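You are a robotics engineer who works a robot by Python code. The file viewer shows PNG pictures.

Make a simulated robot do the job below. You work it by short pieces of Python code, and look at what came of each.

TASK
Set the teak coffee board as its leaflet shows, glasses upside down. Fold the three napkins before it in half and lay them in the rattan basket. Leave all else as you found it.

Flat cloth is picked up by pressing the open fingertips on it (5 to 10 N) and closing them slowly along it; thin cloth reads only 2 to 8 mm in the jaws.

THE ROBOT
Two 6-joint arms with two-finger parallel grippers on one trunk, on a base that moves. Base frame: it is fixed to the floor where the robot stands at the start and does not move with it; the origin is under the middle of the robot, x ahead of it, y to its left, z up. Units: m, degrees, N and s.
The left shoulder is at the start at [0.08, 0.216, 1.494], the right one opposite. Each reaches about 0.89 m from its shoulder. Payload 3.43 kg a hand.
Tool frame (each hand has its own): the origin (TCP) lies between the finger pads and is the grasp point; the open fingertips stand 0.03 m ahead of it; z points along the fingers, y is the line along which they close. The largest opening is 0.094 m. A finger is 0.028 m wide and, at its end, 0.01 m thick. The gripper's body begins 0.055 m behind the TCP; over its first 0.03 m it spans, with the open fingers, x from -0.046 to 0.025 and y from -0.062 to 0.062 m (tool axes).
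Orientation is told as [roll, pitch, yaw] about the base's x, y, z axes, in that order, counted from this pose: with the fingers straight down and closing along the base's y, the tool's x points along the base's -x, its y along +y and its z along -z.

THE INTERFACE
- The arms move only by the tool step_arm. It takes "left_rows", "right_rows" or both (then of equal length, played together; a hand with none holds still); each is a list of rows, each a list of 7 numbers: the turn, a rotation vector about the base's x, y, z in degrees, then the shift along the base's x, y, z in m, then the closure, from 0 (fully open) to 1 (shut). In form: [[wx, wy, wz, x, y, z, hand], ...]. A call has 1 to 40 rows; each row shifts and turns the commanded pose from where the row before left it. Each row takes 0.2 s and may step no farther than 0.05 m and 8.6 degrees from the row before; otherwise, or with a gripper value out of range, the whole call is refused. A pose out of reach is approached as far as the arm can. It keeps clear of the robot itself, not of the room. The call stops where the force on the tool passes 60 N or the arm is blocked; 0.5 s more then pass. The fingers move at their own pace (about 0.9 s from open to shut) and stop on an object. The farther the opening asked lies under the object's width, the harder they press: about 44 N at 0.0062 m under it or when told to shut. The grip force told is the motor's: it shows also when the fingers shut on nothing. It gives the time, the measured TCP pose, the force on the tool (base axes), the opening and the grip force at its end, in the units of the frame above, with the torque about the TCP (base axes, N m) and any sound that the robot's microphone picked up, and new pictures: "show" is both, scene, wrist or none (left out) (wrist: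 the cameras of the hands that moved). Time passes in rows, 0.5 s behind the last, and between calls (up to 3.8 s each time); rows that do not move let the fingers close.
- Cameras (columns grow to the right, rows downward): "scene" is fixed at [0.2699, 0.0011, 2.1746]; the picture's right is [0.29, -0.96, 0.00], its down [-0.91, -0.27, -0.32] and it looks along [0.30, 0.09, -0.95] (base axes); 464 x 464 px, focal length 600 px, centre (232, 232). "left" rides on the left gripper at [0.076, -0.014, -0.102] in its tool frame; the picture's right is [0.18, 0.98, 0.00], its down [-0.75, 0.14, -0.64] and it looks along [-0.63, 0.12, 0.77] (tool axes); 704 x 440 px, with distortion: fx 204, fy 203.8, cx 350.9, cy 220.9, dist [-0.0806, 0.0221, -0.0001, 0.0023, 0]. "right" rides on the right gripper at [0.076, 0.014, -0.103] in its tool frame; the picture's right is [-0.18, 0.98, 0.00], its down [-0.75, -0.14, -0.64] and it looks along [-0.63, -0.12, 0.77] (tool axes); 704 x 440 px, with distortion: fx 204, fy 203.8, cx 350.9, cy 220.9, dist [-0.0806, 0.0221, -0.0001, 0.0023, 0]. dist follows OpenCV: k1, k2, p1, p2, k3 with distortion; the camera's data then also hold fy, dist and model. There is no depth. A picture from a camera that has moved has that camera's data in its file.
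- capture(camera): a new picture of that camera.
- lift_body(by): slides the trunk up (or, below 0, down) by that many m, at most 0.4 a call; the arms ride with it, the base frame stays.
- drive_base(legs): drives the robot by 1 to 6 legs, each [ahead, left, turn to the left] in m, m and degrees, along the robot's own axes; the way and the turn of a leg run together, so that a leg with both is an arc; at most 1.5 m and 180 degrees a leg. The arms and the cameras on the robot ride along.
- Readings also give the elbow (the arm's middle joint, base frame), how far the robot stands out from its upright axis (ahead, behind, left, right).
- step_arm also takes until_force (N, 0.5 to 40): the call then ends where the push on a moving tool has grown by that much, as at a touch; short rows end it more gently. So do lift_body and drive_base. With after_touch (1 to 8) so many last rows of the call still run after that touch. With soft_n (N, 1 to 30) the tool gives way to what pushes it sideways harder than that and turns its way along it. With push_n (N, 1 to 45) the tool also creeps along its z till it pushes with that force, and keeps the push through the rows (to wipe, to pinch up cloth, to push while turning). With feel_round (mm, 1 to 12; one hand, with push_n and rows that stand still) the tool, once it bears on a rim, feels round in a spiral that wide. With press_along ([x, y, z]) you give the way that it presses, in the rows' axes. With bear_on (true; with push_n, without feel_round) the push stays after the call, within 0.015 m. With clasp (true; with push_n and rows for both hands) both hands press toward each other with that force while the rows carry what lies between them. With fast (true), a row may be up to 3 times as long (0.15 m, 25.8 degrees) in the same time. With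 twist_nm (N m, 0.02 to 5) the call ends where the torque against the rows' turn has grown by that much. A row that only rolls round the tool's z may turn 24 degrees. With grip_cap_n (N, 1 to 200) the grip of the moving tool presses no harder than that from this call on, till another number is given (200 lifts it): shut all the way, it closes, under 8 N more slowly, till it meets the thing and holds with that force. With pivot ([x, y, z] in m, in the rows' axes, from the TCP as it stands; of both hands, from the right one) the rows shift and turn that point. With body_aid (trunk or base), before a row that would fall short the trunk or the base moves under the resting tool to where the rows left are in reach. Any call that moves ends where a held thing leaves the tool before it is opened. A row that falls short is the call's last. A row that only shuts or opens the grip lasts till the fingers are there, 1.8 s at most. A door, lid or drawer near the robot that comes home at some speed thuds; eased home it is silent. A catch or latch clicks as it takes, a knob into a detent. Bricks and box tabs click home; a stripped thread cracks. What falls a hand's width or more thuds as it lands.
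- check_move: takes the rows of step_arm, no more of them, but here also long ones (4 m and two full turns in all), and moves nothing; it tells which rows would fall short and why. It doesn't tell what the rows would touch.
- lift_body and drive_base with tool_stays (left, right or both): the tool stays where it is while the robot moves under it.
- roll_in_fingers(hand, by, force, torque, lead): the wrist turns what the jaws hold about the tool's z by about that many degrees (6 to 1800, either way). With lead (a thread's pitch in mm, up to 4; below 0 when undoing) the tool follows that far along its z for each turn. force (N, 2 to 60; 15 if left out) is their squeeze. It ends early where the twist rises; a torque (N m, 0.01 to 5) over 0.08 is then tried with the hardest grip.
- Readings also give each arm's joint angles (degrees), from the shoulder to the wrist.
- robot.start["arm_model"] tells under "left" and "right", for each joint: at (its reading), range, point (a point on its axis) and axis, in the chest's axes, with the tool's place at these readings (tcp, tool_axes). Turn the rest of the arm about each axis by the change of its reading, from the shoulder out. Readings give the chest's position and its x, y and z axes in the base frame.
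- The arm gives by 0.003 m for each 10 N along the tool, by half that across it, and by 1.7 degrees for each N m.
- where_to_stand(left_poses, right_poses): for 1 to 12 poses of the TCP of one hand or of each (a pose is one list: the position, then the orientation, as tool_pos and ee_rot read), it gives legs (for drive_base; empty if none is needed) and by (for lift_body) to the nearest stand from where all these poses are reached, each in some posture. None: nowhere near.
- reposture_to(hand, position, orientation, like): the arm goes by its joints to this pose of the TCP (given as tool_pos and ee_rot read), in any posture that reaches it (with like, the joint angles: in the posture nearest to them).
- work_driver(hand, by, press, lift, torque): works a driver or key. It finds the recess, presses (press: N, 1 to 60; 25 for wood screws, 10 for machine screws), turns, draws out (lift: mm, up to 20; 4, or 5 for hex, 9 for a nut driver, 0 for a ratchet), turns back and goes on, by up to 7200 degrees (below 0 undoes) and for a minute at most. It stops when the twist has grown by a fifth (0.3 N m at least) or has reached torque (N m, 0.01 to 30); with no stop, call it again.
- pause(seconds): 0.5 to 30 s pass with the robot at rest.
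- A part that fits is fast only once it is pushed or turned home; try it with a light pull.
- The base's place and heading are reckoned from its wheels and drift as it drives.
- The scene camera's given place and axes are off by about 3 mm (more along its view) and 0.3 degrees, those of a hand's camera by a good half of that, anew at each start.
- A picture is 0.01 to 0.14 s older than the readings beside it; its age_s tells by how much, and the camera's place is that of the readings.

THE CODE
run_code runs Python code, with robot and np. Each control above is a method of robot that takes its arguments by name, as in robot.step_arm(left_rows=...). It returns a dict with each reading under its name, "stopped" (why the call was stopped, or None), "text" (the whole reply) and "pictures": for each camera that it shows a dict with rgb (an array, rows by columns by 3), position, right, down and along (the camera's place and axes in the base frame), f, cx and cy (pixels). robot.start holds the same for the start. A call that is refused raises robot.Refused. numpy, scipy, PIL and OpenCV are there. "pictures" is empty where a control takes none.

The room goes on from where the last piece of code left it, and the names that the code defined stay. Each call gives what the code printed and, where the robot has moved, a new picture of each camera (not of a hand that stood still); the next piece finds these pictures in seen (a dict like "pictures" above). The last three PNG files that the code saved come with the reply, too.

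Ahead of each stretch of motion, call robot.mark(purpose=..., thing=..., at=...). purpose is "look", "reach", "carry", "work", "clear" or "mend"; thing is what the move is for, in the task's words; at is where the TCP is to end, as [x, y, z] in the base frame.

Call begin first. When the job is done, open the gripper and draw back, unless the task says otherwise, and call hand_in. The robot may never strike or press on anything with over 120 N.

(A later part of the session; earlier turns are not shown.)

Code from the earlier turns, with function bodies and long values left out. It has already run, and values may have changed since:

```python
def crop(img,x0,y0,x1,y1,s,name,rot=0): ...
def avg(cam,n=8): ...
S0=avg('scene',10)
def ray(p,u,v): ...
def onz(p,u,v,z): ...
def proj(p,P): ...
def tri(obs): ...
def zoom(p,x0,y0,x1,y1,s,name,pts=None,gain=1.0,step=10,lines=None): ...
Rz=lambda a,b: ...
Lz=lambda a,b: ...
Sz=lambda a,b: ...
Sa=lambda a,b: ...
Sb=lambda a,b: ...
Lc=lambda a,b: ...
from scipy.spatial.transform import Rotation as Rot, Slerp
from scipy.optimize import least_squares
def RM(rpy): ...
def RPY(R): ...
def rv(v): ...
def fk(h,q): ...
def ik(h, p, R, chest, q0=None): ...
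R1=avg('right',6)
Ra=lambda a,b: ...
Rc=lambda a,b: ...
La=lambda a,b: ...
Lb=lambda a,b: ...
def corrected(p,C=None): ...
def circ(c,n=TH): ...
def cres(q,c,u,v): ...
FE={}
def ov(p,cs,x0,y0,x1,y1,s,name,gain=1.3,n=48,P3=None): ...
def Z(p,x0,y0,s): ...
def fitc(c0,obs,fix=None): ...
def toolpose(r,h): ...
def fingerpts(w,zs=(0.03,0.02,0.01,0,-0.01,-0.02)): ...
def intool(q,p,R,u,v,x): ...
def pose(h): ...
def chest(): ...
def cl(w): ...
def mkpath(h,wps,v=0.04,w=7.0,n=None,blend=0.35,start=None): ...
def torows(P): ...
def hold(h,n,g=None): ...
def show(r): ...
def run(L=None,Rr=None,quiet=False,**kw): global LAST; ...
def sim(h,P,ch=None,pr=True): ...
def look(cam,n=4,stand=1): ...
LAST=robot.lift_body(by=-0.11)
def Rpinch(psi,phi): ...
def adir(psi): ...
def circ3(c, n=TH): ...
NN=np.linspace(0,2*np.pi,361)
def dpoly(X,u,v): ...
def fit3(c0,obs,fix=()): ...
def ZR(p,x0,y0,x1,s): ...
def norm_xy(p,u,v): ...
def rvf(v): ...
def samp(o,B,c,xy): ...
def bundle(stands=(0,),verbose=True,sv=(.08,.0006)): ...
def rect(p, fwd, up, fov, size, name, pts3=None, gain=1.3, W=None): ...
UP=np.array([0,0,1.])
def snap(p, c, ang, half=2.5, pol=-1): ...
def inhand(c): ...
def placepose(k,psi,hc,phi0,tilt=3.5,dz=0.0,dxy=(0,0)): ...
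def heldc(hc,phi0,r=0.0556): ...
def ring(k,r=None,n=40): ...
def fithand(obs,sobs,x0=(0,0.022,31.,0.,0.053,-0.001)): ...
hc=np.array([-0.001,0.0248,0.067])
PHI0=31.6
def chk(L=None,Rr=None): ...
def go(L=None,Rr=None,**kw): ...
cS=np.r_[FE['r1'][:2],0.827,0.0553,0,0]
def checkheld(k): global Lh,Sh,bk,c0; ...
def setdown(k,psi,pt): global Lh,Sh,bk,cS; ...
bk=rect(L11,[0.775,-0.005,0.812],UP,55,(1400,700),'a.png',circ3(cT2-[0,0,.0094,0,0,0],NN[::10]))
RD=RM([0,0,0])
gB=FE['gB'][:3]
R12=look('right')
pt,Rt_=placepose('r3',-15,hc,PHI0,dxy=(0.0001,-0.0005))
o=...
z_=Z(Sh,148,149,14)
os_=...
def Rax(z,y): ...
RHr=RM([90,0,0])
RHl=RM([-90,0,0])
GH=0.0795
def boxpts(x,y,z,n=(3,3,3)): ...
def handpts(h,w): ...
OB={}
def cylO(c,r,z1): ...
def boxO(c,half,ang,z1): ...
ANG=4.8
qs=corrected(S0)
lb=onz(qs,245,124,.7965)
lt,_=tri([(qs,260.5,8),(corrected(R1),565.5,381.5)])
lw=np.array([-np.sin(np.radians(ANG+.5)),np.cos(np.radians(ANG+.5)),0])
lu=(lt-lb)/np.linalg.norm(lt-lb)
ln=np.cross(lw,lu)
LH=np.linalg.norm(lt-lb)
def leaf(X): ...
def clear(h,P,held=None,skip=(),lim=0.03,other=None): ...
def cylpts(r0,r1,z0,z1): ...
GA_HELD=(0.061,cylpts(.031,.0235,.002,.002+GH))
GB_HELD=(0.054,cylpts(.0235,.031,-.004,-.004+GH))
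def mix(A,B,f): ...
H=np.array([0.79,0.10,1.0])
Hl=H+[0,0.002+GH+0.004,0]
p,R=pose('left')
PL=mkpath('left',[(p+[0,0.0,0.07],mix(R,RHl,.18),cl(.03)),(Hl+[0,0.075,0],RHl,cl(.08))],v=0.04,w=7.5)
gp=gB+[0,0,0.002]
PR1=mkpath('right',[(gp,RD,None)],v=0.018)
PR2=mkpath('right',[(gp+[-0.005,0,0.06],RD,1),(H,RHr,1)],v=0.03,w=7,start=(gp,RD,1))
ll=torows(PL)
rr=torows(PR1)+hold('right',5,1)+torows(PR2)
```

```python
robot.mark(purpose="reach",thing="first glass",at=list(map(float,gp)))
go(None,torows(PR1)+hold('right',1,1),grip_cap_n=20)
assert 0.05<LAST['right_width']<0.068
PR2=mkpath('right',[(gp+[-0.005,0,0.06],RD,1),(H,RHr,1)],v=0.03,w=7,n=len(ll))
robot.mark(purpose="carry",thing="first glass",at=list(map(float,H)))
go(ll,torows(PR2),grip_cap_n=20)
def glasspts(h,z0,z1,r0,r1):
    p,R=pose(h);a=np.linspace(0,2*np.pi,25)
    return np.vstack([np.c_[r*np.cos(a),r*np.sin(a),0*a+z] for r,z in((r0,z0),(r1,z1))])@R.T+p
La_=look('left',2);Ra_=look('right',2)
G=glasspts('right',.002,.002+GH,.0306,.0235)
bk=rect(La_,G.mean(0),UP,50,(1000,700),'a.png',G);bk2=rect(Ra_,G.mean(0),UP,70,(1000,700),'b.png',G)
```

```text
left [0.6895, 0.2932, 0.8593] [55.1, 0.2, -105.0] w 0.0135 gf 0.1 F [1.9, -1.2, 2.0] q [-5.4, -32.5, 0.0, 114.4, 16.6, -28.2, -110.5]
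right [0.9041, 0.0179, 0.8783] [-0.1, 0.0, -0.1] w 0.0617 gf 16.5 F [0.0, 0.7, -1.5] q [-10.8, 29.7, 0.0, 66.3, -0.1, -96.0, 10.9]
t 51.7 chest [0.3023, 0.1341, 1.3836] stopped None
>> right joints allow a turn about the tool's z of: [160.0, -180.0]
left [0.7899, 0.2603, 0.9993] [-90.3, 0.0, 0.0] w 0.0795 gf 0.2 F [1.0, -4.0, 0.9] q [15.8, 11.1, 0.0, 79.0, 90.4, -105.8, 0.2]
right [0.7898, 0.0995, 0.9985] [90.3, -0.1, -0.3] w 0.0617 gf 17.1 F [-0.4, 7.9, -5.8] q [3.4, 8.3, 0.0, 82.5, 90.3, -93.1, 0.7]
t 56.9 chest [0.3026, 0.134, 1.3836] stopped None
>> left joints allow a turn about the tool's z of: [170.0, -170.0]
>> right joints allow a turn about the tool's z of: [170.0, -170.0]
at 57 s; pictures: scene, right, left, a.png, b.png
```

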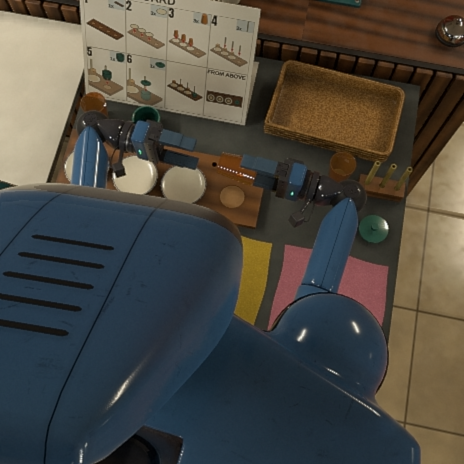

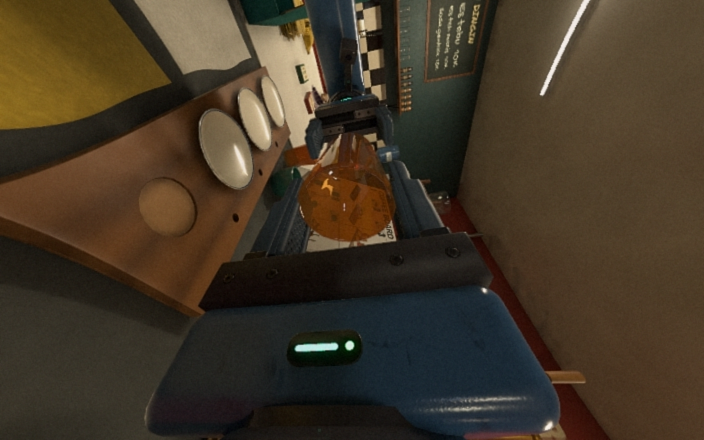

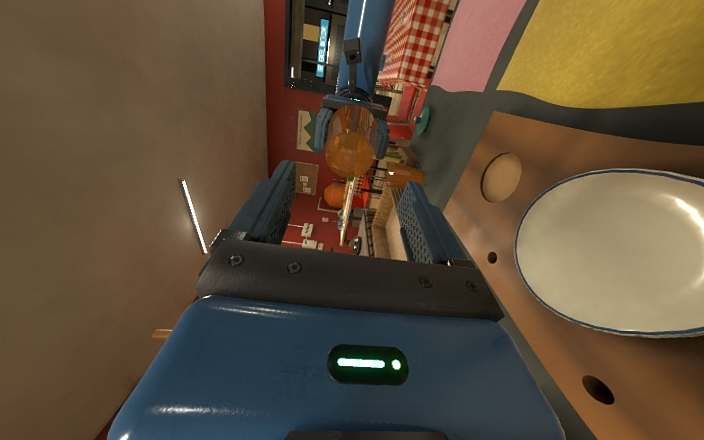

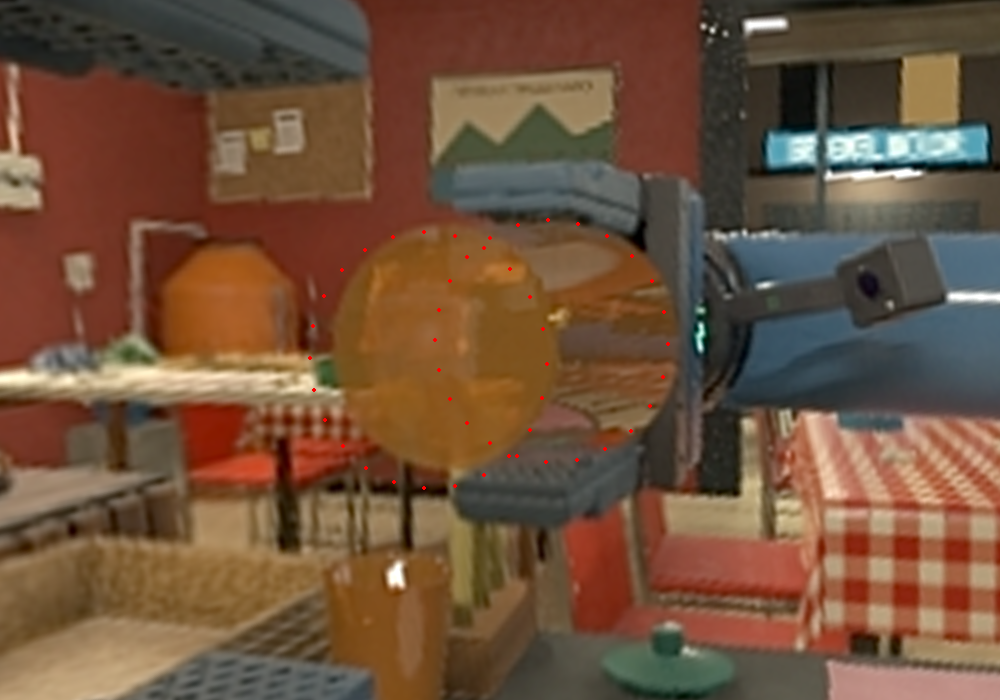

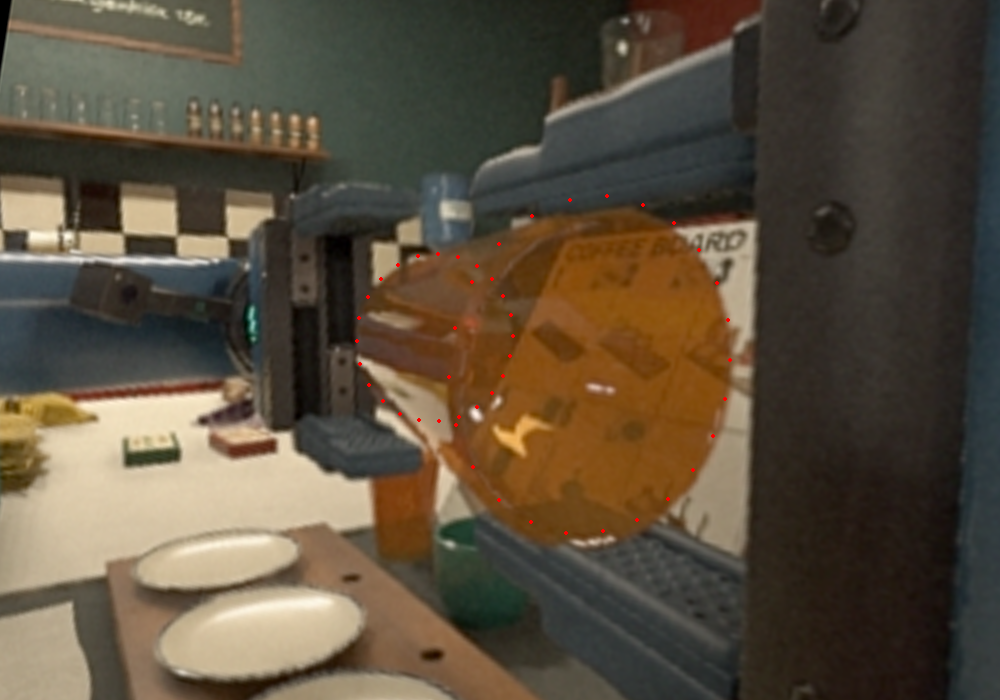

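```python
def gcirc(c,ax,r,n=NN):
    e1=np.cross(ax,[1,0.01,0.02]);e1/=np.linalg.norm(e1);e2=np.cross(ax,e1);return c+r*(np.cos(n)[:,None]*e1+np.sin(n)[:,None]*e2)
RB=0.0224
def fitglass(rimobs,baseobs,h):
    p,R=pose(h);V={id(o[0]):corrected(o[0]) for o in rimobs+baseobs}
    def mk(x):
        ax=R@rv([x[3],x[4],0])[:,2];c=p+R@x[:3];return c,ax
    def f(x):
        c,ax=mk(x);A={i:proj(q,gcirc(c,ax,.0306)) for i,q in V.items()};B={i:proj(q,gcirc(c+ax*GH,ax,x[5])) for i,q in V.items()}
        return [dpoly(A[id(a)],u,v) for a,u,v in rimobs]+[dpoly(B[id(a)],u,v) for a,u,v in baseobs]+[(x[2]-.002)/.002,(x[5]-RB)/.001]
    s=least_squares(f,[0,0,.002,0,0,RB],x_scale=[1e-3]*3+[1,1,1e-3]);print(s.x,np.round(s.fun,1));return mk(s.x)
rimo=[bk2(*x) for x in[(620,209),(690,242),(730,350),(700,465),(595,546),(520,525),(465,450),(456,370),(490,280)]]+[bk(*x) for x in[(580,222),(640,252),(678,340),(655,420)]]
baso=[bk(*x) for x in[(445,225),(365,265),(335,350),(370,440),(440,468),(520,437),(558,345),(520,257)]]+[bk2(*x) for x in[(357,335),(385,278)]]
gc,gax=fitglass(rimo,baso,'right');print(gc,gax,gc+gax*GH)
G=np.vstack([gcirc(gc,gax,.0306,NN[::15]),gcirc(gc+gax*GH,gax,RB,NN[::15])])
bk=rect(La_,G.mean(0),UP,50,(1000,700),'a.png',G);bk2=rect(Ra_,G.mean(0),UP,70,(1000,700),'b.png',G)
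```

```text
[ 0.0006 -0.0018 -0.0002 -2.737   1.4436  0.0219] [ 1.2  0.7  0.9  0.7 -0.7  0.9  0.9  0.3  0.9  1.9  2.2  1.4  1.   1.   0.2 -0.2  0.4 -0.1 -0.2  0.2  0.6  0.4  1.9 -1.1 -0.5]
[0.7892 0.0993 0.9967] [-0.02    0.9984  0.0529] [0.7876 0.1787 1.0009]
at 57 s; pictures: a.png, b.png
```

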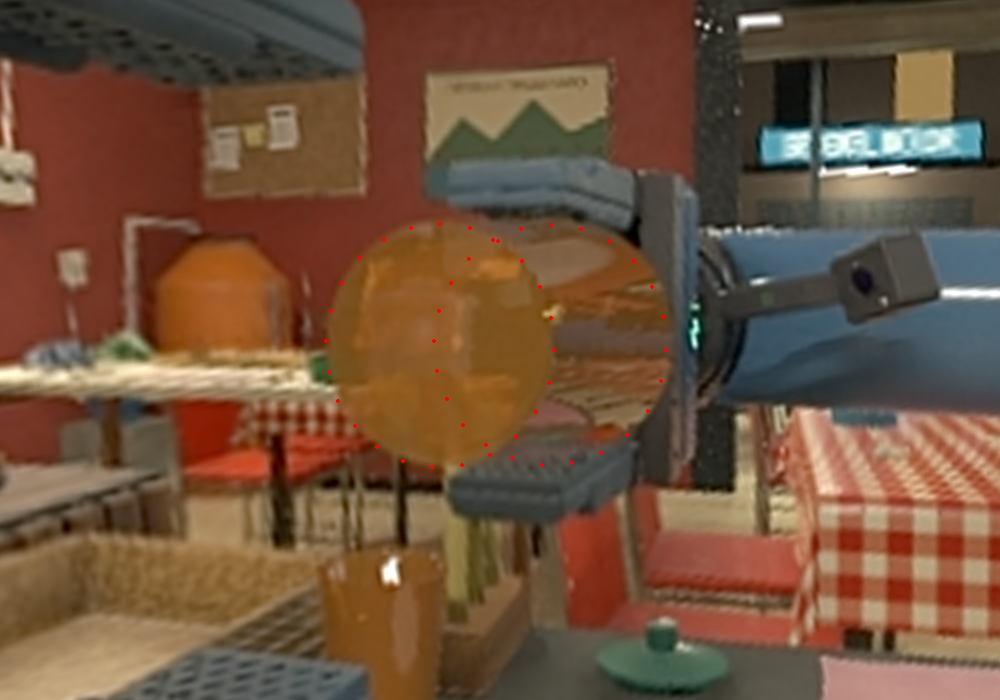

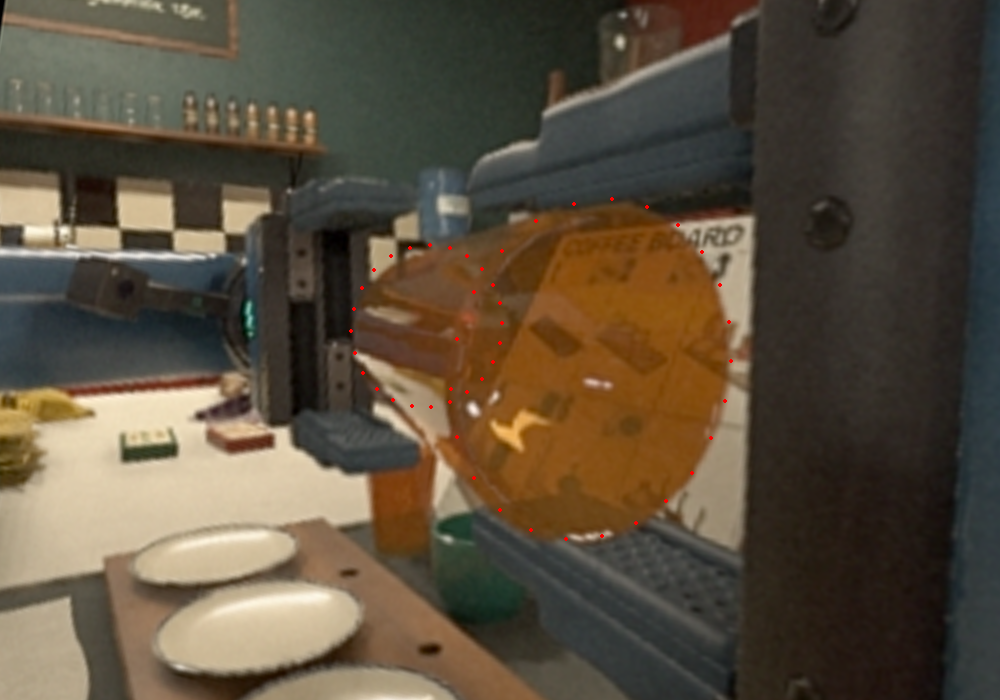

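```python
ax=np.array([-0.015,1,0.03]);ax/=np.linalg.norm(ax)
base=np.array([0.7876,0.1795,1.0007])
Rg=Rax(-ax,[0,0,-1]);gl=base-ax*0.002
robot.mark(purpose="reach",thing="first glass (its base, to turn it over)",at=list(map(float,gl)))
PL=mkpath('left',[(gl+ax*0.045,Rg,None),(gl,Rg,None)],v=0.025,blend=.2)
go(torows(PL)+hold('left',1,1),grip_cap_n=20)
assert 0.04<LAST['left_width']<0.06
robot.mark(purpose="clear",thing="first glass",at=list(map(float,H-[0,0.04,0])))
go(None,hold('right',1,cl(.085)))
La_=look('left',2)
G=glasspts('left',-.002,-.002+GH,.022,.0306)
bk=rect(La_,G.mean(0),UP,70,(1000,700),'a.png',G)
```

```text
left [0.7871, 0.1773, 1.0006] [-88.5, 0.1, 0.8] w 0.0512 gf 16.5 F [-1.5, -4.2, 3.0] q [4.6, 7.5, 0.0, 85.0, 88.6, -93.9, 2.5]
right [0.79, 0.0993, 0.9986] [90.1, -0.3, -0.4] w 0.0617 gf 17.1 F [1.9, 8.3, -5.9] q [3.4, 8.2, 0.0, 82.7, 90.2, -93.0, 0.6]
t 60.3 chest [0.3027, 0.1341, 1.3836] stopped None
>> left joints allow a turn about the tool's z of: [170.0, -170.0]
left [0.7874, 0.1773, 1.0002] [-87.9, 0.3, 0.8] w 0.0512 gf 21.8 F [0.3, -3.7, 0.7] q [4.6, 7.6, 0.0, 85.3, 88.1, -93.9, 2.9]
right [0.7896, 0.099, 0.9992] [90.1, -0.2, -0.4] w 0.0848 gf 0.0 F [0.9, 7.2, -4.1] q [3.5, 8.1, 0.0, 82.9, 90.2, -93.0, 0.8]
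t 61.1 chest [0.3026, 0.1341, 1.3836] stopped None
>> right joints allow a turn about the tool's z of: [170.0, -170.0]
at 61 s; pictures: scene, right, left, a.png
```

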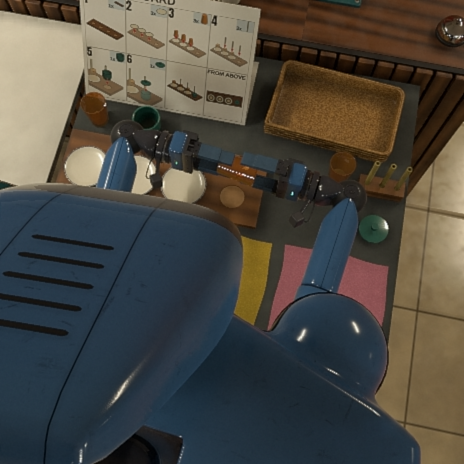

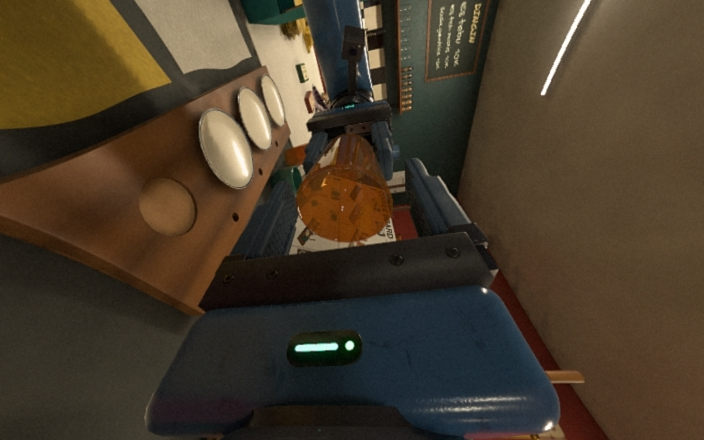

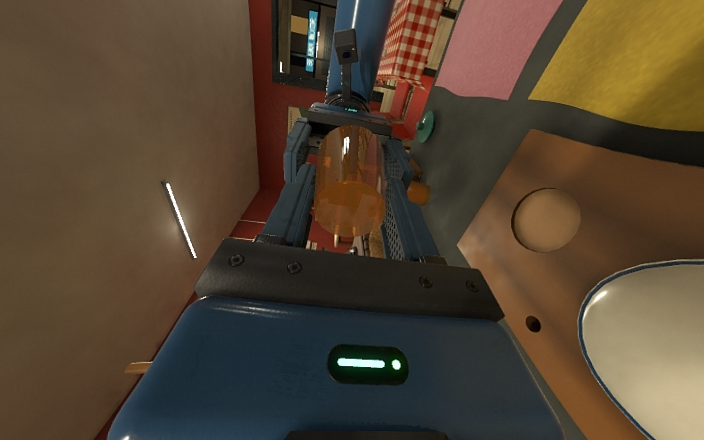

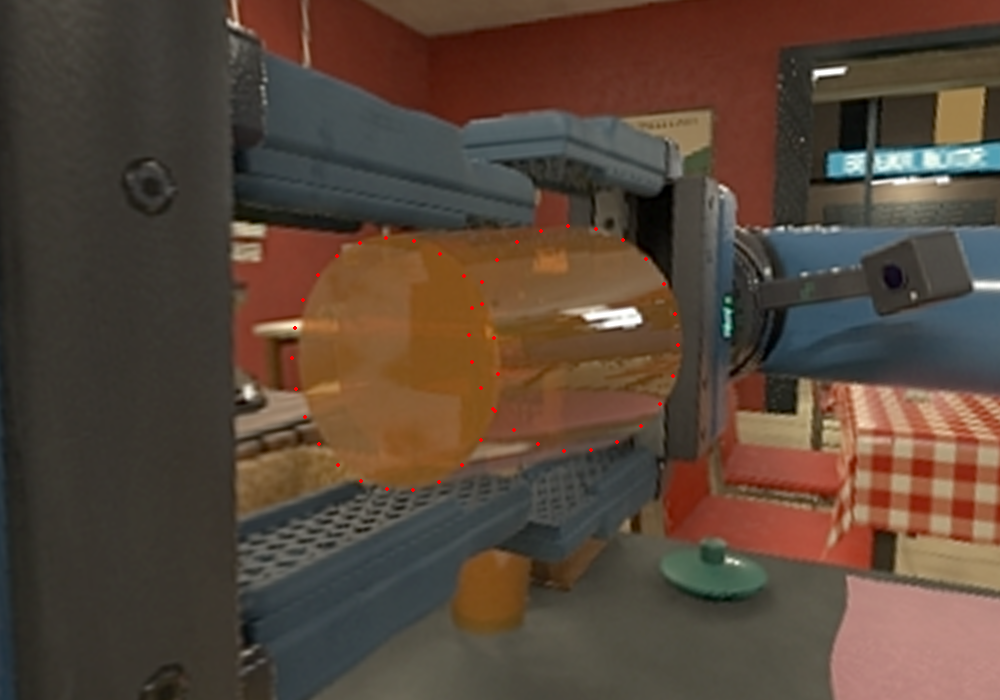

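```python
SC={'r1':np.array([0.7611,0.5112]),'r2':np.array([0.7709,0.3896]),'r3':np.array([0.7828,0.2687])}
del OB['gB']
gC=FE['gC'][:3]
p,R=pose('left');pr,Rr_=pose('right')
tg=np.r_[SC['r1'],0.913]
PL=mkpath('left',[(p+[0,0.055,0],R,None),(np.r_[SC['r1']+[0.003,-0.03],0.96],mix(R,RD,.93),None),(tg+[0,0,0.012],RD,None),(tg,RD,None)],v=0.04,w=7)
PR=mkpath('right',[(pr+[0,-0.03,0],Rr_,None),(gC+[-0.02,0.015,0.09],mix(Rr_,RD,.92),cl(.078)),(gC+[0,0,0.052],RD,cl(.078))],n=len(PL)-1)
sim('left',PL);clear('left',PL,GB_HELD);sim('right',PR);clear('right',PR+[(gC+[0,0,0.008],RD,cl(.078))])
robot.mark(purpose="carry",thing="first glass",at=list(map(float,tg-[0,0,.012])))
go(torows(PL),torows(PR))
La_=look('left',3);Ra_=look('right',3)
G=glasspts('left',-.002,-.002+GH,.022,.0306)
bk=rect(La_,np.r_[SC['r1'],0.85],[1,0,0],70,(1000,900),'a.png',np.vstack([G,circ3(np.r_[SC['r1'],.8287,.0553,0,0],NN[::10])]))
bk2=rect(Ra_,gC,[1,0,0],70,(1000,700),'b.png',circ3(np.r_[gC,.0306,0,0],NN[::15]))
```

```text
left 17 rows; err 40.4 elbow z 1.03 max dq 7 end q [  23.   11.  101.   -0. -112.  -23.] min [   5.    8.   85.   -0. -115.  -23.] max [ 23.  11. 105.  88. -94.   6.]
left {'board': (0.022, 17), 'sr1': (0.009, 17)}
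right 17 rows; err 0.0 elbow z 1.03 max dq 7 end q [   1.   32.   71.   -0. -103.   -1.] min [   1.    8.   71.   -0. -112.   -1.] max [ 10.  32.  89.  90. -93.   8.]
right {'gC': (0.01, 18), 's1': (0.012, 18), 'block': (0.021, 18)}
Traceback (most recent call last):
  File "code45", line 11, in <module>
    go(torows(PL),torows(PR))
    ~~^^^^^^^^^^^^^^^^^^^^^^^
  File "code29", line 13, in go
    def go(L=None,Rr=None,**kw): chk(L,Rr);return run(L,Rr,**kw)
                                 ~~~^^^^^^
  File "code29", line 12, in chk
    if t.strip()!='every row is in reach': raise RuntimeError(t)
                                           ^^^^^^^^^^^^^^^^^^^^^
RuntimeError: left hand would fall short: row 7, 8, 9, 10, 11, 12, 13, 14, 15 (row 7: joint 5 at its end (1 is at the shoulder); short by 0.005 m and 1.0 degrees; another posture of the arm reaches the last pose; with body_aid the robot looks for a place from which the rows are in reach)
at 61 s; pictures: scene
```

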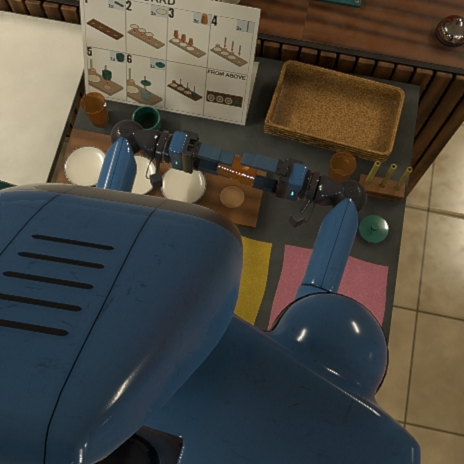

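```python
def fwd(R,d): return rv([0,-d,0])@R
PL=mkpath('left',[(p+[0,0.052,0],mix(R,RD,.03),None),([0.79,0.33,0.972],fwd(mix(R,RD,.7),8),None),(np.r_[SC['r1']+[0.003,-0.025],0.935],fwd(RD,2),None),(tg,RD,None)],v=0.04,w=7.5)
PR=mkpath('right',[(pr+[0,-0.03,0],Rr_,None),(gC+[-0.02,0.015,0.09],mix(Rr_,RD,.92),cl(.078)),(gC+[0,0,0.052],RD,cl(.078))],n=len(PL)-1)
sim('left',PL);clear('left',PL,GB_HELD)
robot.mark(purpose="carry",thing="first glass",at=list(map(float,tg-[0,0,.012])))
go(torows(PL),torows(PR))
La_=look('left',3);Ra_=look('right',3)
G=glasspts('left',-.002,-.002+GH,.022,.0306)
bk=rect(La_,np.r_[SC['r1'],0.85],[1,0,0],70,(1000,900),'a.png',np.vstack([G,circ3(np.r_[SC['r1'],.8287,.0553,0,0],NN[::10])]))
bk2=rect(Ra_,gC,[1,0,0],70,(1000,700),'b.png',circ3(np.r_[gC,.0306,0,0],NN[::15]))
```

```text
left 16 rows; err 6.0 elbow z 1.03 max dq 7 end q [  23.   11.  101.   -0. -112.  -23.] min [   5.    8.   85.   -0. -115.  -23.] max [ 23.  11. 110.  88. -94.   6.]
left {'board': (0.022, 16), 'sr1': (0.009, 16), 'sr2': (0.029, 15)}
Traceback (most recent call last):
  File "code46", line 7, in <module>
    go(torows(PL),torows(PR))
    ~~^^^^^^^^^^^^^^^^^^^^^^^
  File "code29", line 13, in go
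    def go(L=None,Rr=None,**kw): chk(L,Rr);return run(L,Rr,**kw)
                                 ~~~^^^^^^
  File "code29", line 12, in chk
    if t.strip()!='every row is in reach': raise RuntimeError(t)
                                           ^^^^^^^^^^^^^^^^^^^^^
RuntimeError: left hand would fall short: row 12, 13 (row 12: joint 5 at its end (1 is at the shoulder); short by 0.029 m and 5.0 degrees; another posture of the arm reaches the last pose; with body_aid the robot looks for a place from which the rows are in reach)
at 61 s; pictures: scene
```

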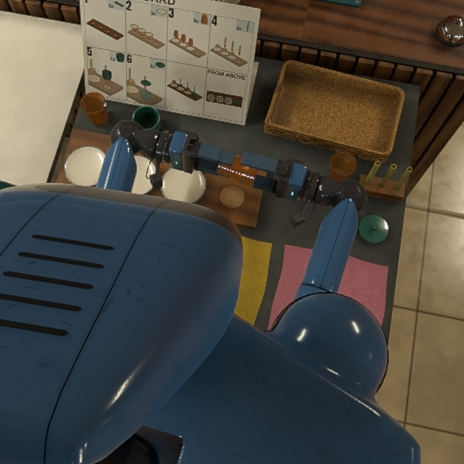

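```python
def lean(R,d,az): return rv(np.array([np.sin(np.radians(az)),-np.cos(np.radians(az)),0])*d)@R
PL=mkpath('left',[(p+[0,0.052,0],mix(R,RD,.03),None),([0.79,0.32,0.972],fwd(mix(R,RD,.72),10),None),(np.r_[SC['r1']+[0.0,-0.03],0.93],lean(RD,8,20),None),(tg,RD,None)],v=0.04,w=7.5)
PR=mkpath('right',[(pr+[0,-0.03,0],Rr_,None),(gC+[-0.02,0.015,0.09],mix(Rr_,RD,.92),cl(.078)),(gC+[0,0,0.052],RD,cl(.078))],n=len(PL)-1)
sim('left',PL);clear('left',PL,GB_HELD)
robot.mark(purpose="carry",thing="first glass",at=list(map(float,tg-[0,0,.012])))
go(torows(PL),torows(PR))
La_=look('left',3);Ra_=look('right',3)
G=glasspts('left',-.002,-.002+GH,.022,.0306)
bk=rect(La_,np.r_[SC['r1'],0.85],[1,0,0],70,(1000,900),'a.png',np.vstack([G,circ3(np.r_[SC['r1'],.8287,.0553,0,0],NN[::10])]))
bk2=rect(Ra_,gC,[1,0,0],70,(1000,700),'b.png',circ3(np.r_[gC,.0306,0,0],NN[::15]))
```

```text
left 17 rows; err 0.0 elbow z 1.027 max dq 7 end q [  23.   11.  101.   -0. -112.  -23.] min [   5.    6.   85.   -0. -113.  -23.] max [ 23.  11. 113.  88. -94.   6.]
left {'board': (0.022, 17), 'sr1': (0.009, 17), 'sr2': (0.024, 15)}
left [0.7605, 0.5114, 0.9139] [-0.1, -0.1, -0.3] w 0.0512 gf 21.5 F [0.1, -0.1, 0.7] q [23.2, 10.6, 0.0, 101.4, 0.1, -112.0, -23.5]
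right [0.9237, -0.0873, 0.928] [0.2, 0.1, -0.2] w 0.0785 gf 0.0 F [-0.1, 0.0, -2.1] q [0.7, 32.2, 0.0, 71.0, 0.2, -103.4, -0.4]
t 65.1 chest [0.3023, 0.134, 1.3836] stopped None
>> left joints allow a turn about the tool's z of: [140.0, -190.0]
>> right joints allow a turn about the tool's z of: [170.0, -170.0]
at 65 s; pictures: scene, right, left, a.png, b.png
```

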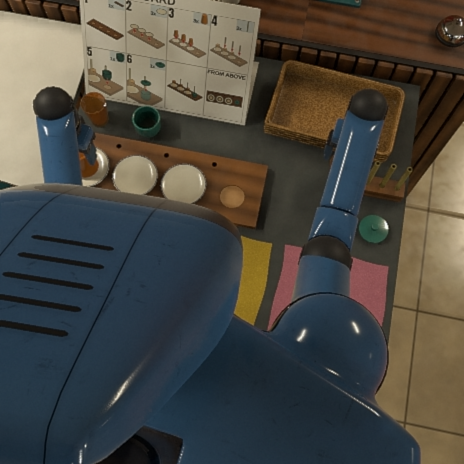

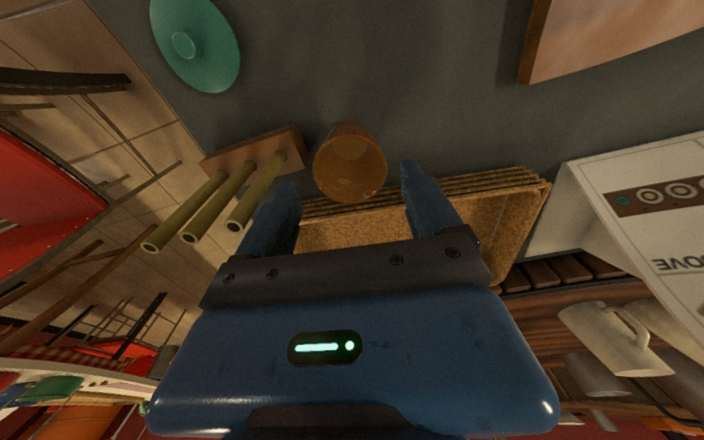

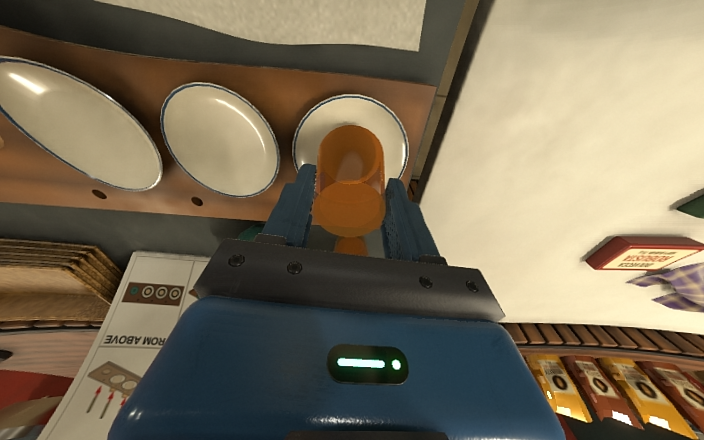

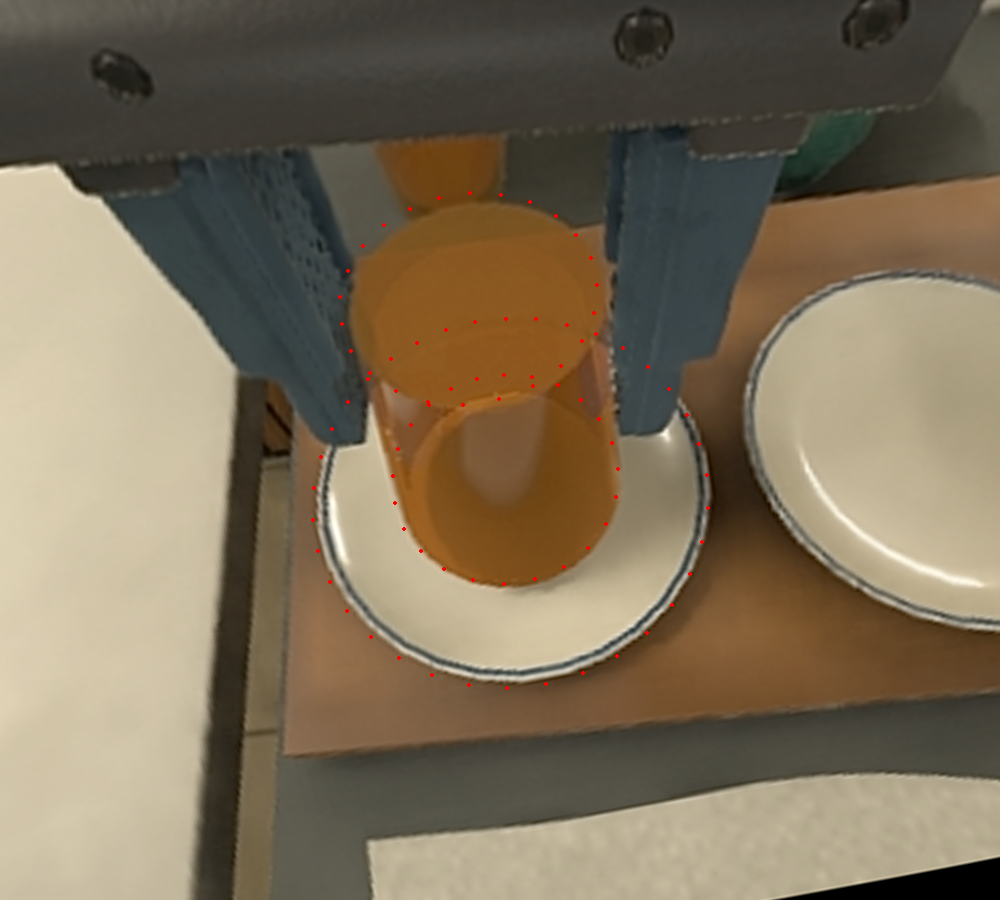

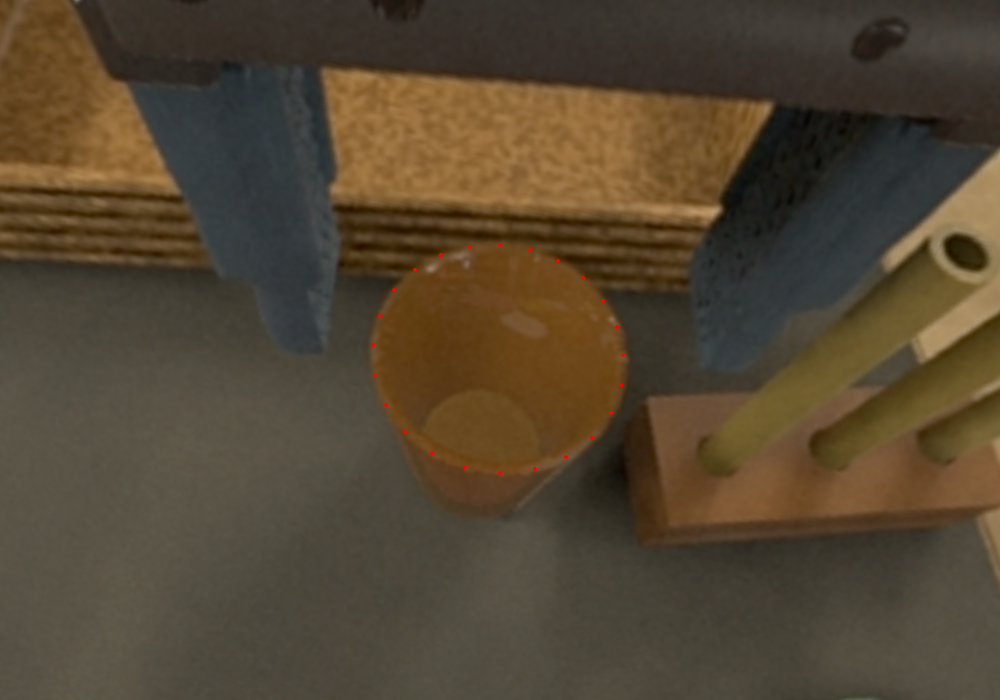

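```python
R13=Ra_;L13=La_
rows=[[0,0,0,0.0007,0,-0.004,1],[0,0,0,0.0005,0,-0.004,1]]+[[0,0,0,0,0,-0.0015,1]]*9
go(rows,until_force=5)
```

```text
left [0.7619, 0.5108, 0.9061] [-0.1, -0.2, -0.3] w 0.0512 gf 21.7 F [0.0, -0.9, 1.4] q [23.0, 10.4, 0.0, 100.3, 0.2, -110.5, -23.3]
right [0.9236, -0.0871, 0.9279] [0.2, 0.2, -0.2] w 0.0785 gf 0.0 F [1.8, 0.6, -2.7] q [0.7, 32.1, 0.0, 71.1, 0.2, -103.4, -0.4]
t 66.6 chest [0.3024, 0.134, 1.3835] stopped stopped in row 5 (left hand): the force on the tool changed by as much as was asked; the commanded pose now lies on the row's line, as far along as the tool got
>> left joints allow a turn about the tool's z of: [140.0, -190.0]
>> stopped in row 5 (left hand): the force on the tool changed by as much as was asked; the commanded pose now lies on the row's line, as far along as the tool got
at 67 s; pictures: scene, left
```

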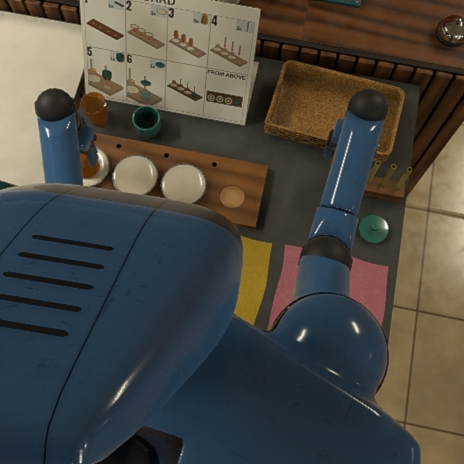

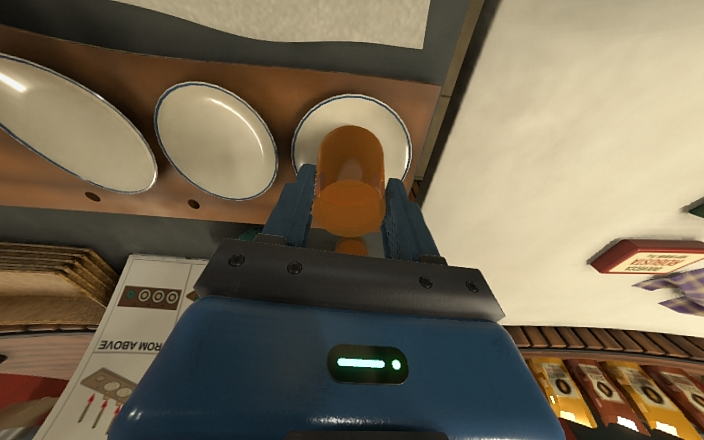

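```python
robot.mark(purpose="clear",thing="first glass",at=[0.77,0.505,0.955])
go(hold('left',1,cl(.08)),quiet=True)
p,R=pose('left')
OB['g1']=cylO(SC['r1'],.027,.908);del OB['gC']
PL=mkpath('left',[(p+[0.006,0,0.05],fwd(RD,11),None)],n=5)
gp=gC+[0,0,0.008]
PR1=mkpath('right',[(gp,RD,None)],n=5)
sim('left',PL);clear('left',PL)
robot.mark(purpose="reach",thing="second glass",at=list(map(float,gp)))
go(torows(PL),torows(PR1),quiet=True)
go(None,hold('right',1,1),grip_cap_n=20)
La_=look('left',3)
G=np.vstack([circ3(np.r_[SC['r1'],.8256,.0306,0,0],NN[::15]),circ3(np.r_[SC['r1'],.905,.022,0,0],NN[::15])])
bk=rect(La_,np.r_[SC['r1'],0.85],[1,0,0],60,(1000,900),'a.png',np.vstack([G,circ3(np.r_[SC['r1'],.8287,.0553,0,0],NN[::10])]))
```

```text
left 5 rows; err 0.0 elbow z 1.03 max dq 3 end q [  25.    8.  112.    5. -110.  -23.] min [  23.    8.  100.    0. -110.  -23.] max [  25.   10.  112.    5. -110.  -23.]
left {'g1': (0.013, 3)}
left [0.7672, 0.5113, 0.9557] [-0.3, -11.0, 0.1] w 0.0799 gf 0.1 F [0.6, -0.1, -0.4] q [25.1, 8.3, 0.0, 111.7, 5.2, -110.1, -22.9]
right [0.924, -0.0865, 0.885] [-0.1, 0.1, -0.2] w 0.0604 gf 16.6 F [1.1, 2.1, 1.2] q [0.6, 31.8, 0.0, 63.9, -0.1, -95.8, -0.3]
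t 70.2 chest [0.302, 0.1346, 1.3836] stopped None
>> right joints allow a turn about the tool's z of: [170.0, -170.0]
at 70 s; pictures: scene, right, left, a.png
```

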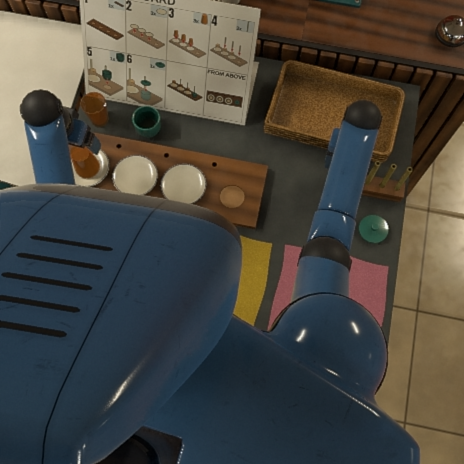

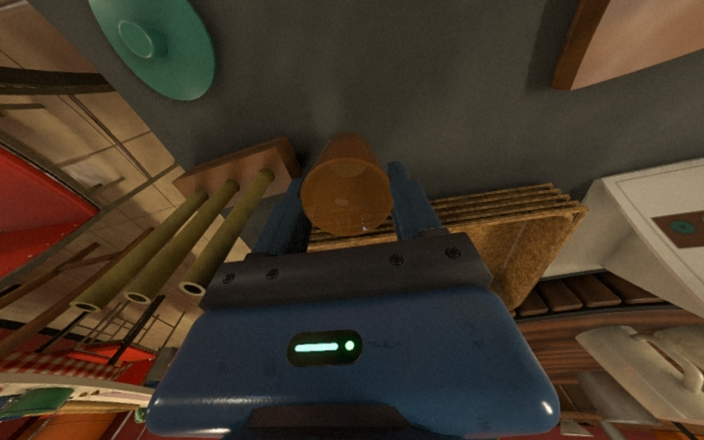

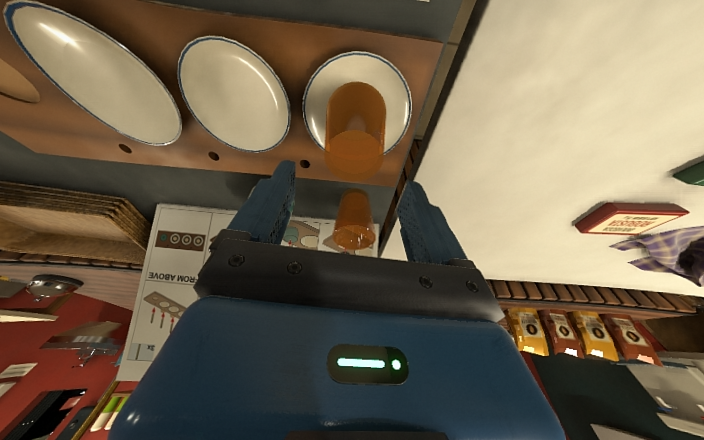

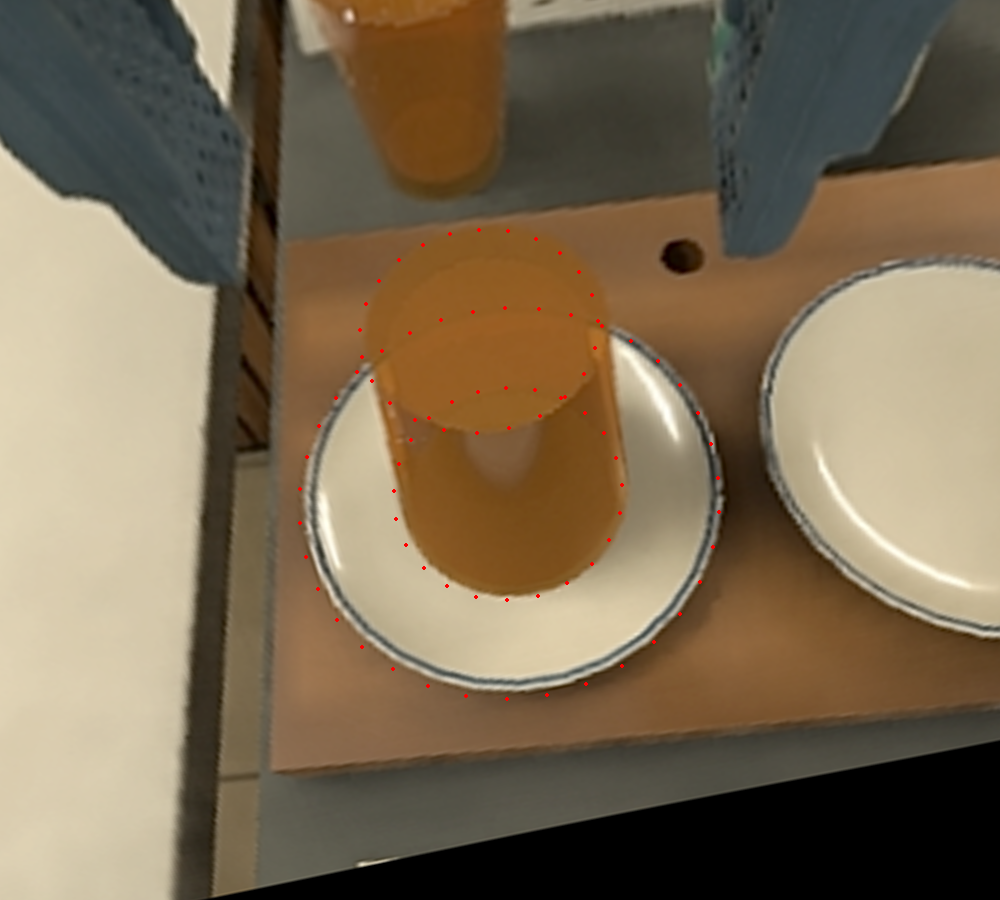

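```python
R14=look('right',3);L14=La_
p,R=pose('left');pr,Rr_=pose('right')
H=np.array([0.79,0.10,1.0])
PL=mkpath('left',[([0.785,0.38,0.985],fwd(mix(RD,RHl,.25),12),None),([0.788,0.245,1.0],RHl,cl(.075))],v=0.04,w=7.5)
PR=mkpath('right',[(pr+[-0.006,0.004,0.055],RD,None),([0.86,0.0,0.985],mix(RD,RHr,.3),None),(H,RHr,None)],v=0.035,w=7.5)
GA_HELD=(0.061,cylpts(.031,.0235,.008,.008+GH))
sim('left',PL);clear('left',PL);sim('right',PR);clear('right',PR,GA_HELD)
robot.mark(purpose="carry",thing="second glass",at=list(map(float,H)))
go(torows(PL),torows(PR))
La_=look('left',2);Ra_=look('right',2)
G=glasspts('right',.008,.008+GH,.0306,RB)
bk=rect(La_,G.mean(0),UP,55,(1000,700),'a.png',G);bk2=rect(Ra_,G.mean(0),UP,70,(1000,700),'b.png',G)
```

```text
left 15 rows; err 1.1 elbow z 1.031 max dq 7 end q [  14.   10.   80.   90. -104.    1.] min [  14.    8.   80.    5. -115.  -23.] max [  25.   10.  114.   90. -104.    3.]
left {'g1': (0.014, 1)}
right 16 rows; err 0.0 elbow z 1.031 max dq 8 end q [  3.   9.  82.  90. -93.   1.] min [   0.    9.   64.   -0. -113.   -0.] max [  6.  32.  93.  90. -93.  13.]
right {'s1': (0.02, 0), 'block': (0.025, 0)}
left [0.7885, 0.2447, 0.9996] [-89.8, 0.1, 0.1] w 0.0739 gf 0.1 F [1.2, -3.0, 0.6] q [13.8, 10.1, 0.0, 80.6, 90.0, -103.7, 0.8]
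right [0.7899, 0.0986, 0.999] [90.0, -0.2, -0.3] w 0.0601 gf 21.1 F [-0.7, 5.9, -6.1] q [3.5, 8.3, 0.0, 82.7, 90.1, -93.3, 0.8]
t 73.7 chest [0.3024, 0.1341, 1.3836] stopped None
>> left joints allow a turn about the tool's z of: [170.0, -170.0]
>> right joints allow a turn about the tool's z of: [170.0, -170.0]
at 74 s; pictures: scene, right, left, a.png, b.png
```

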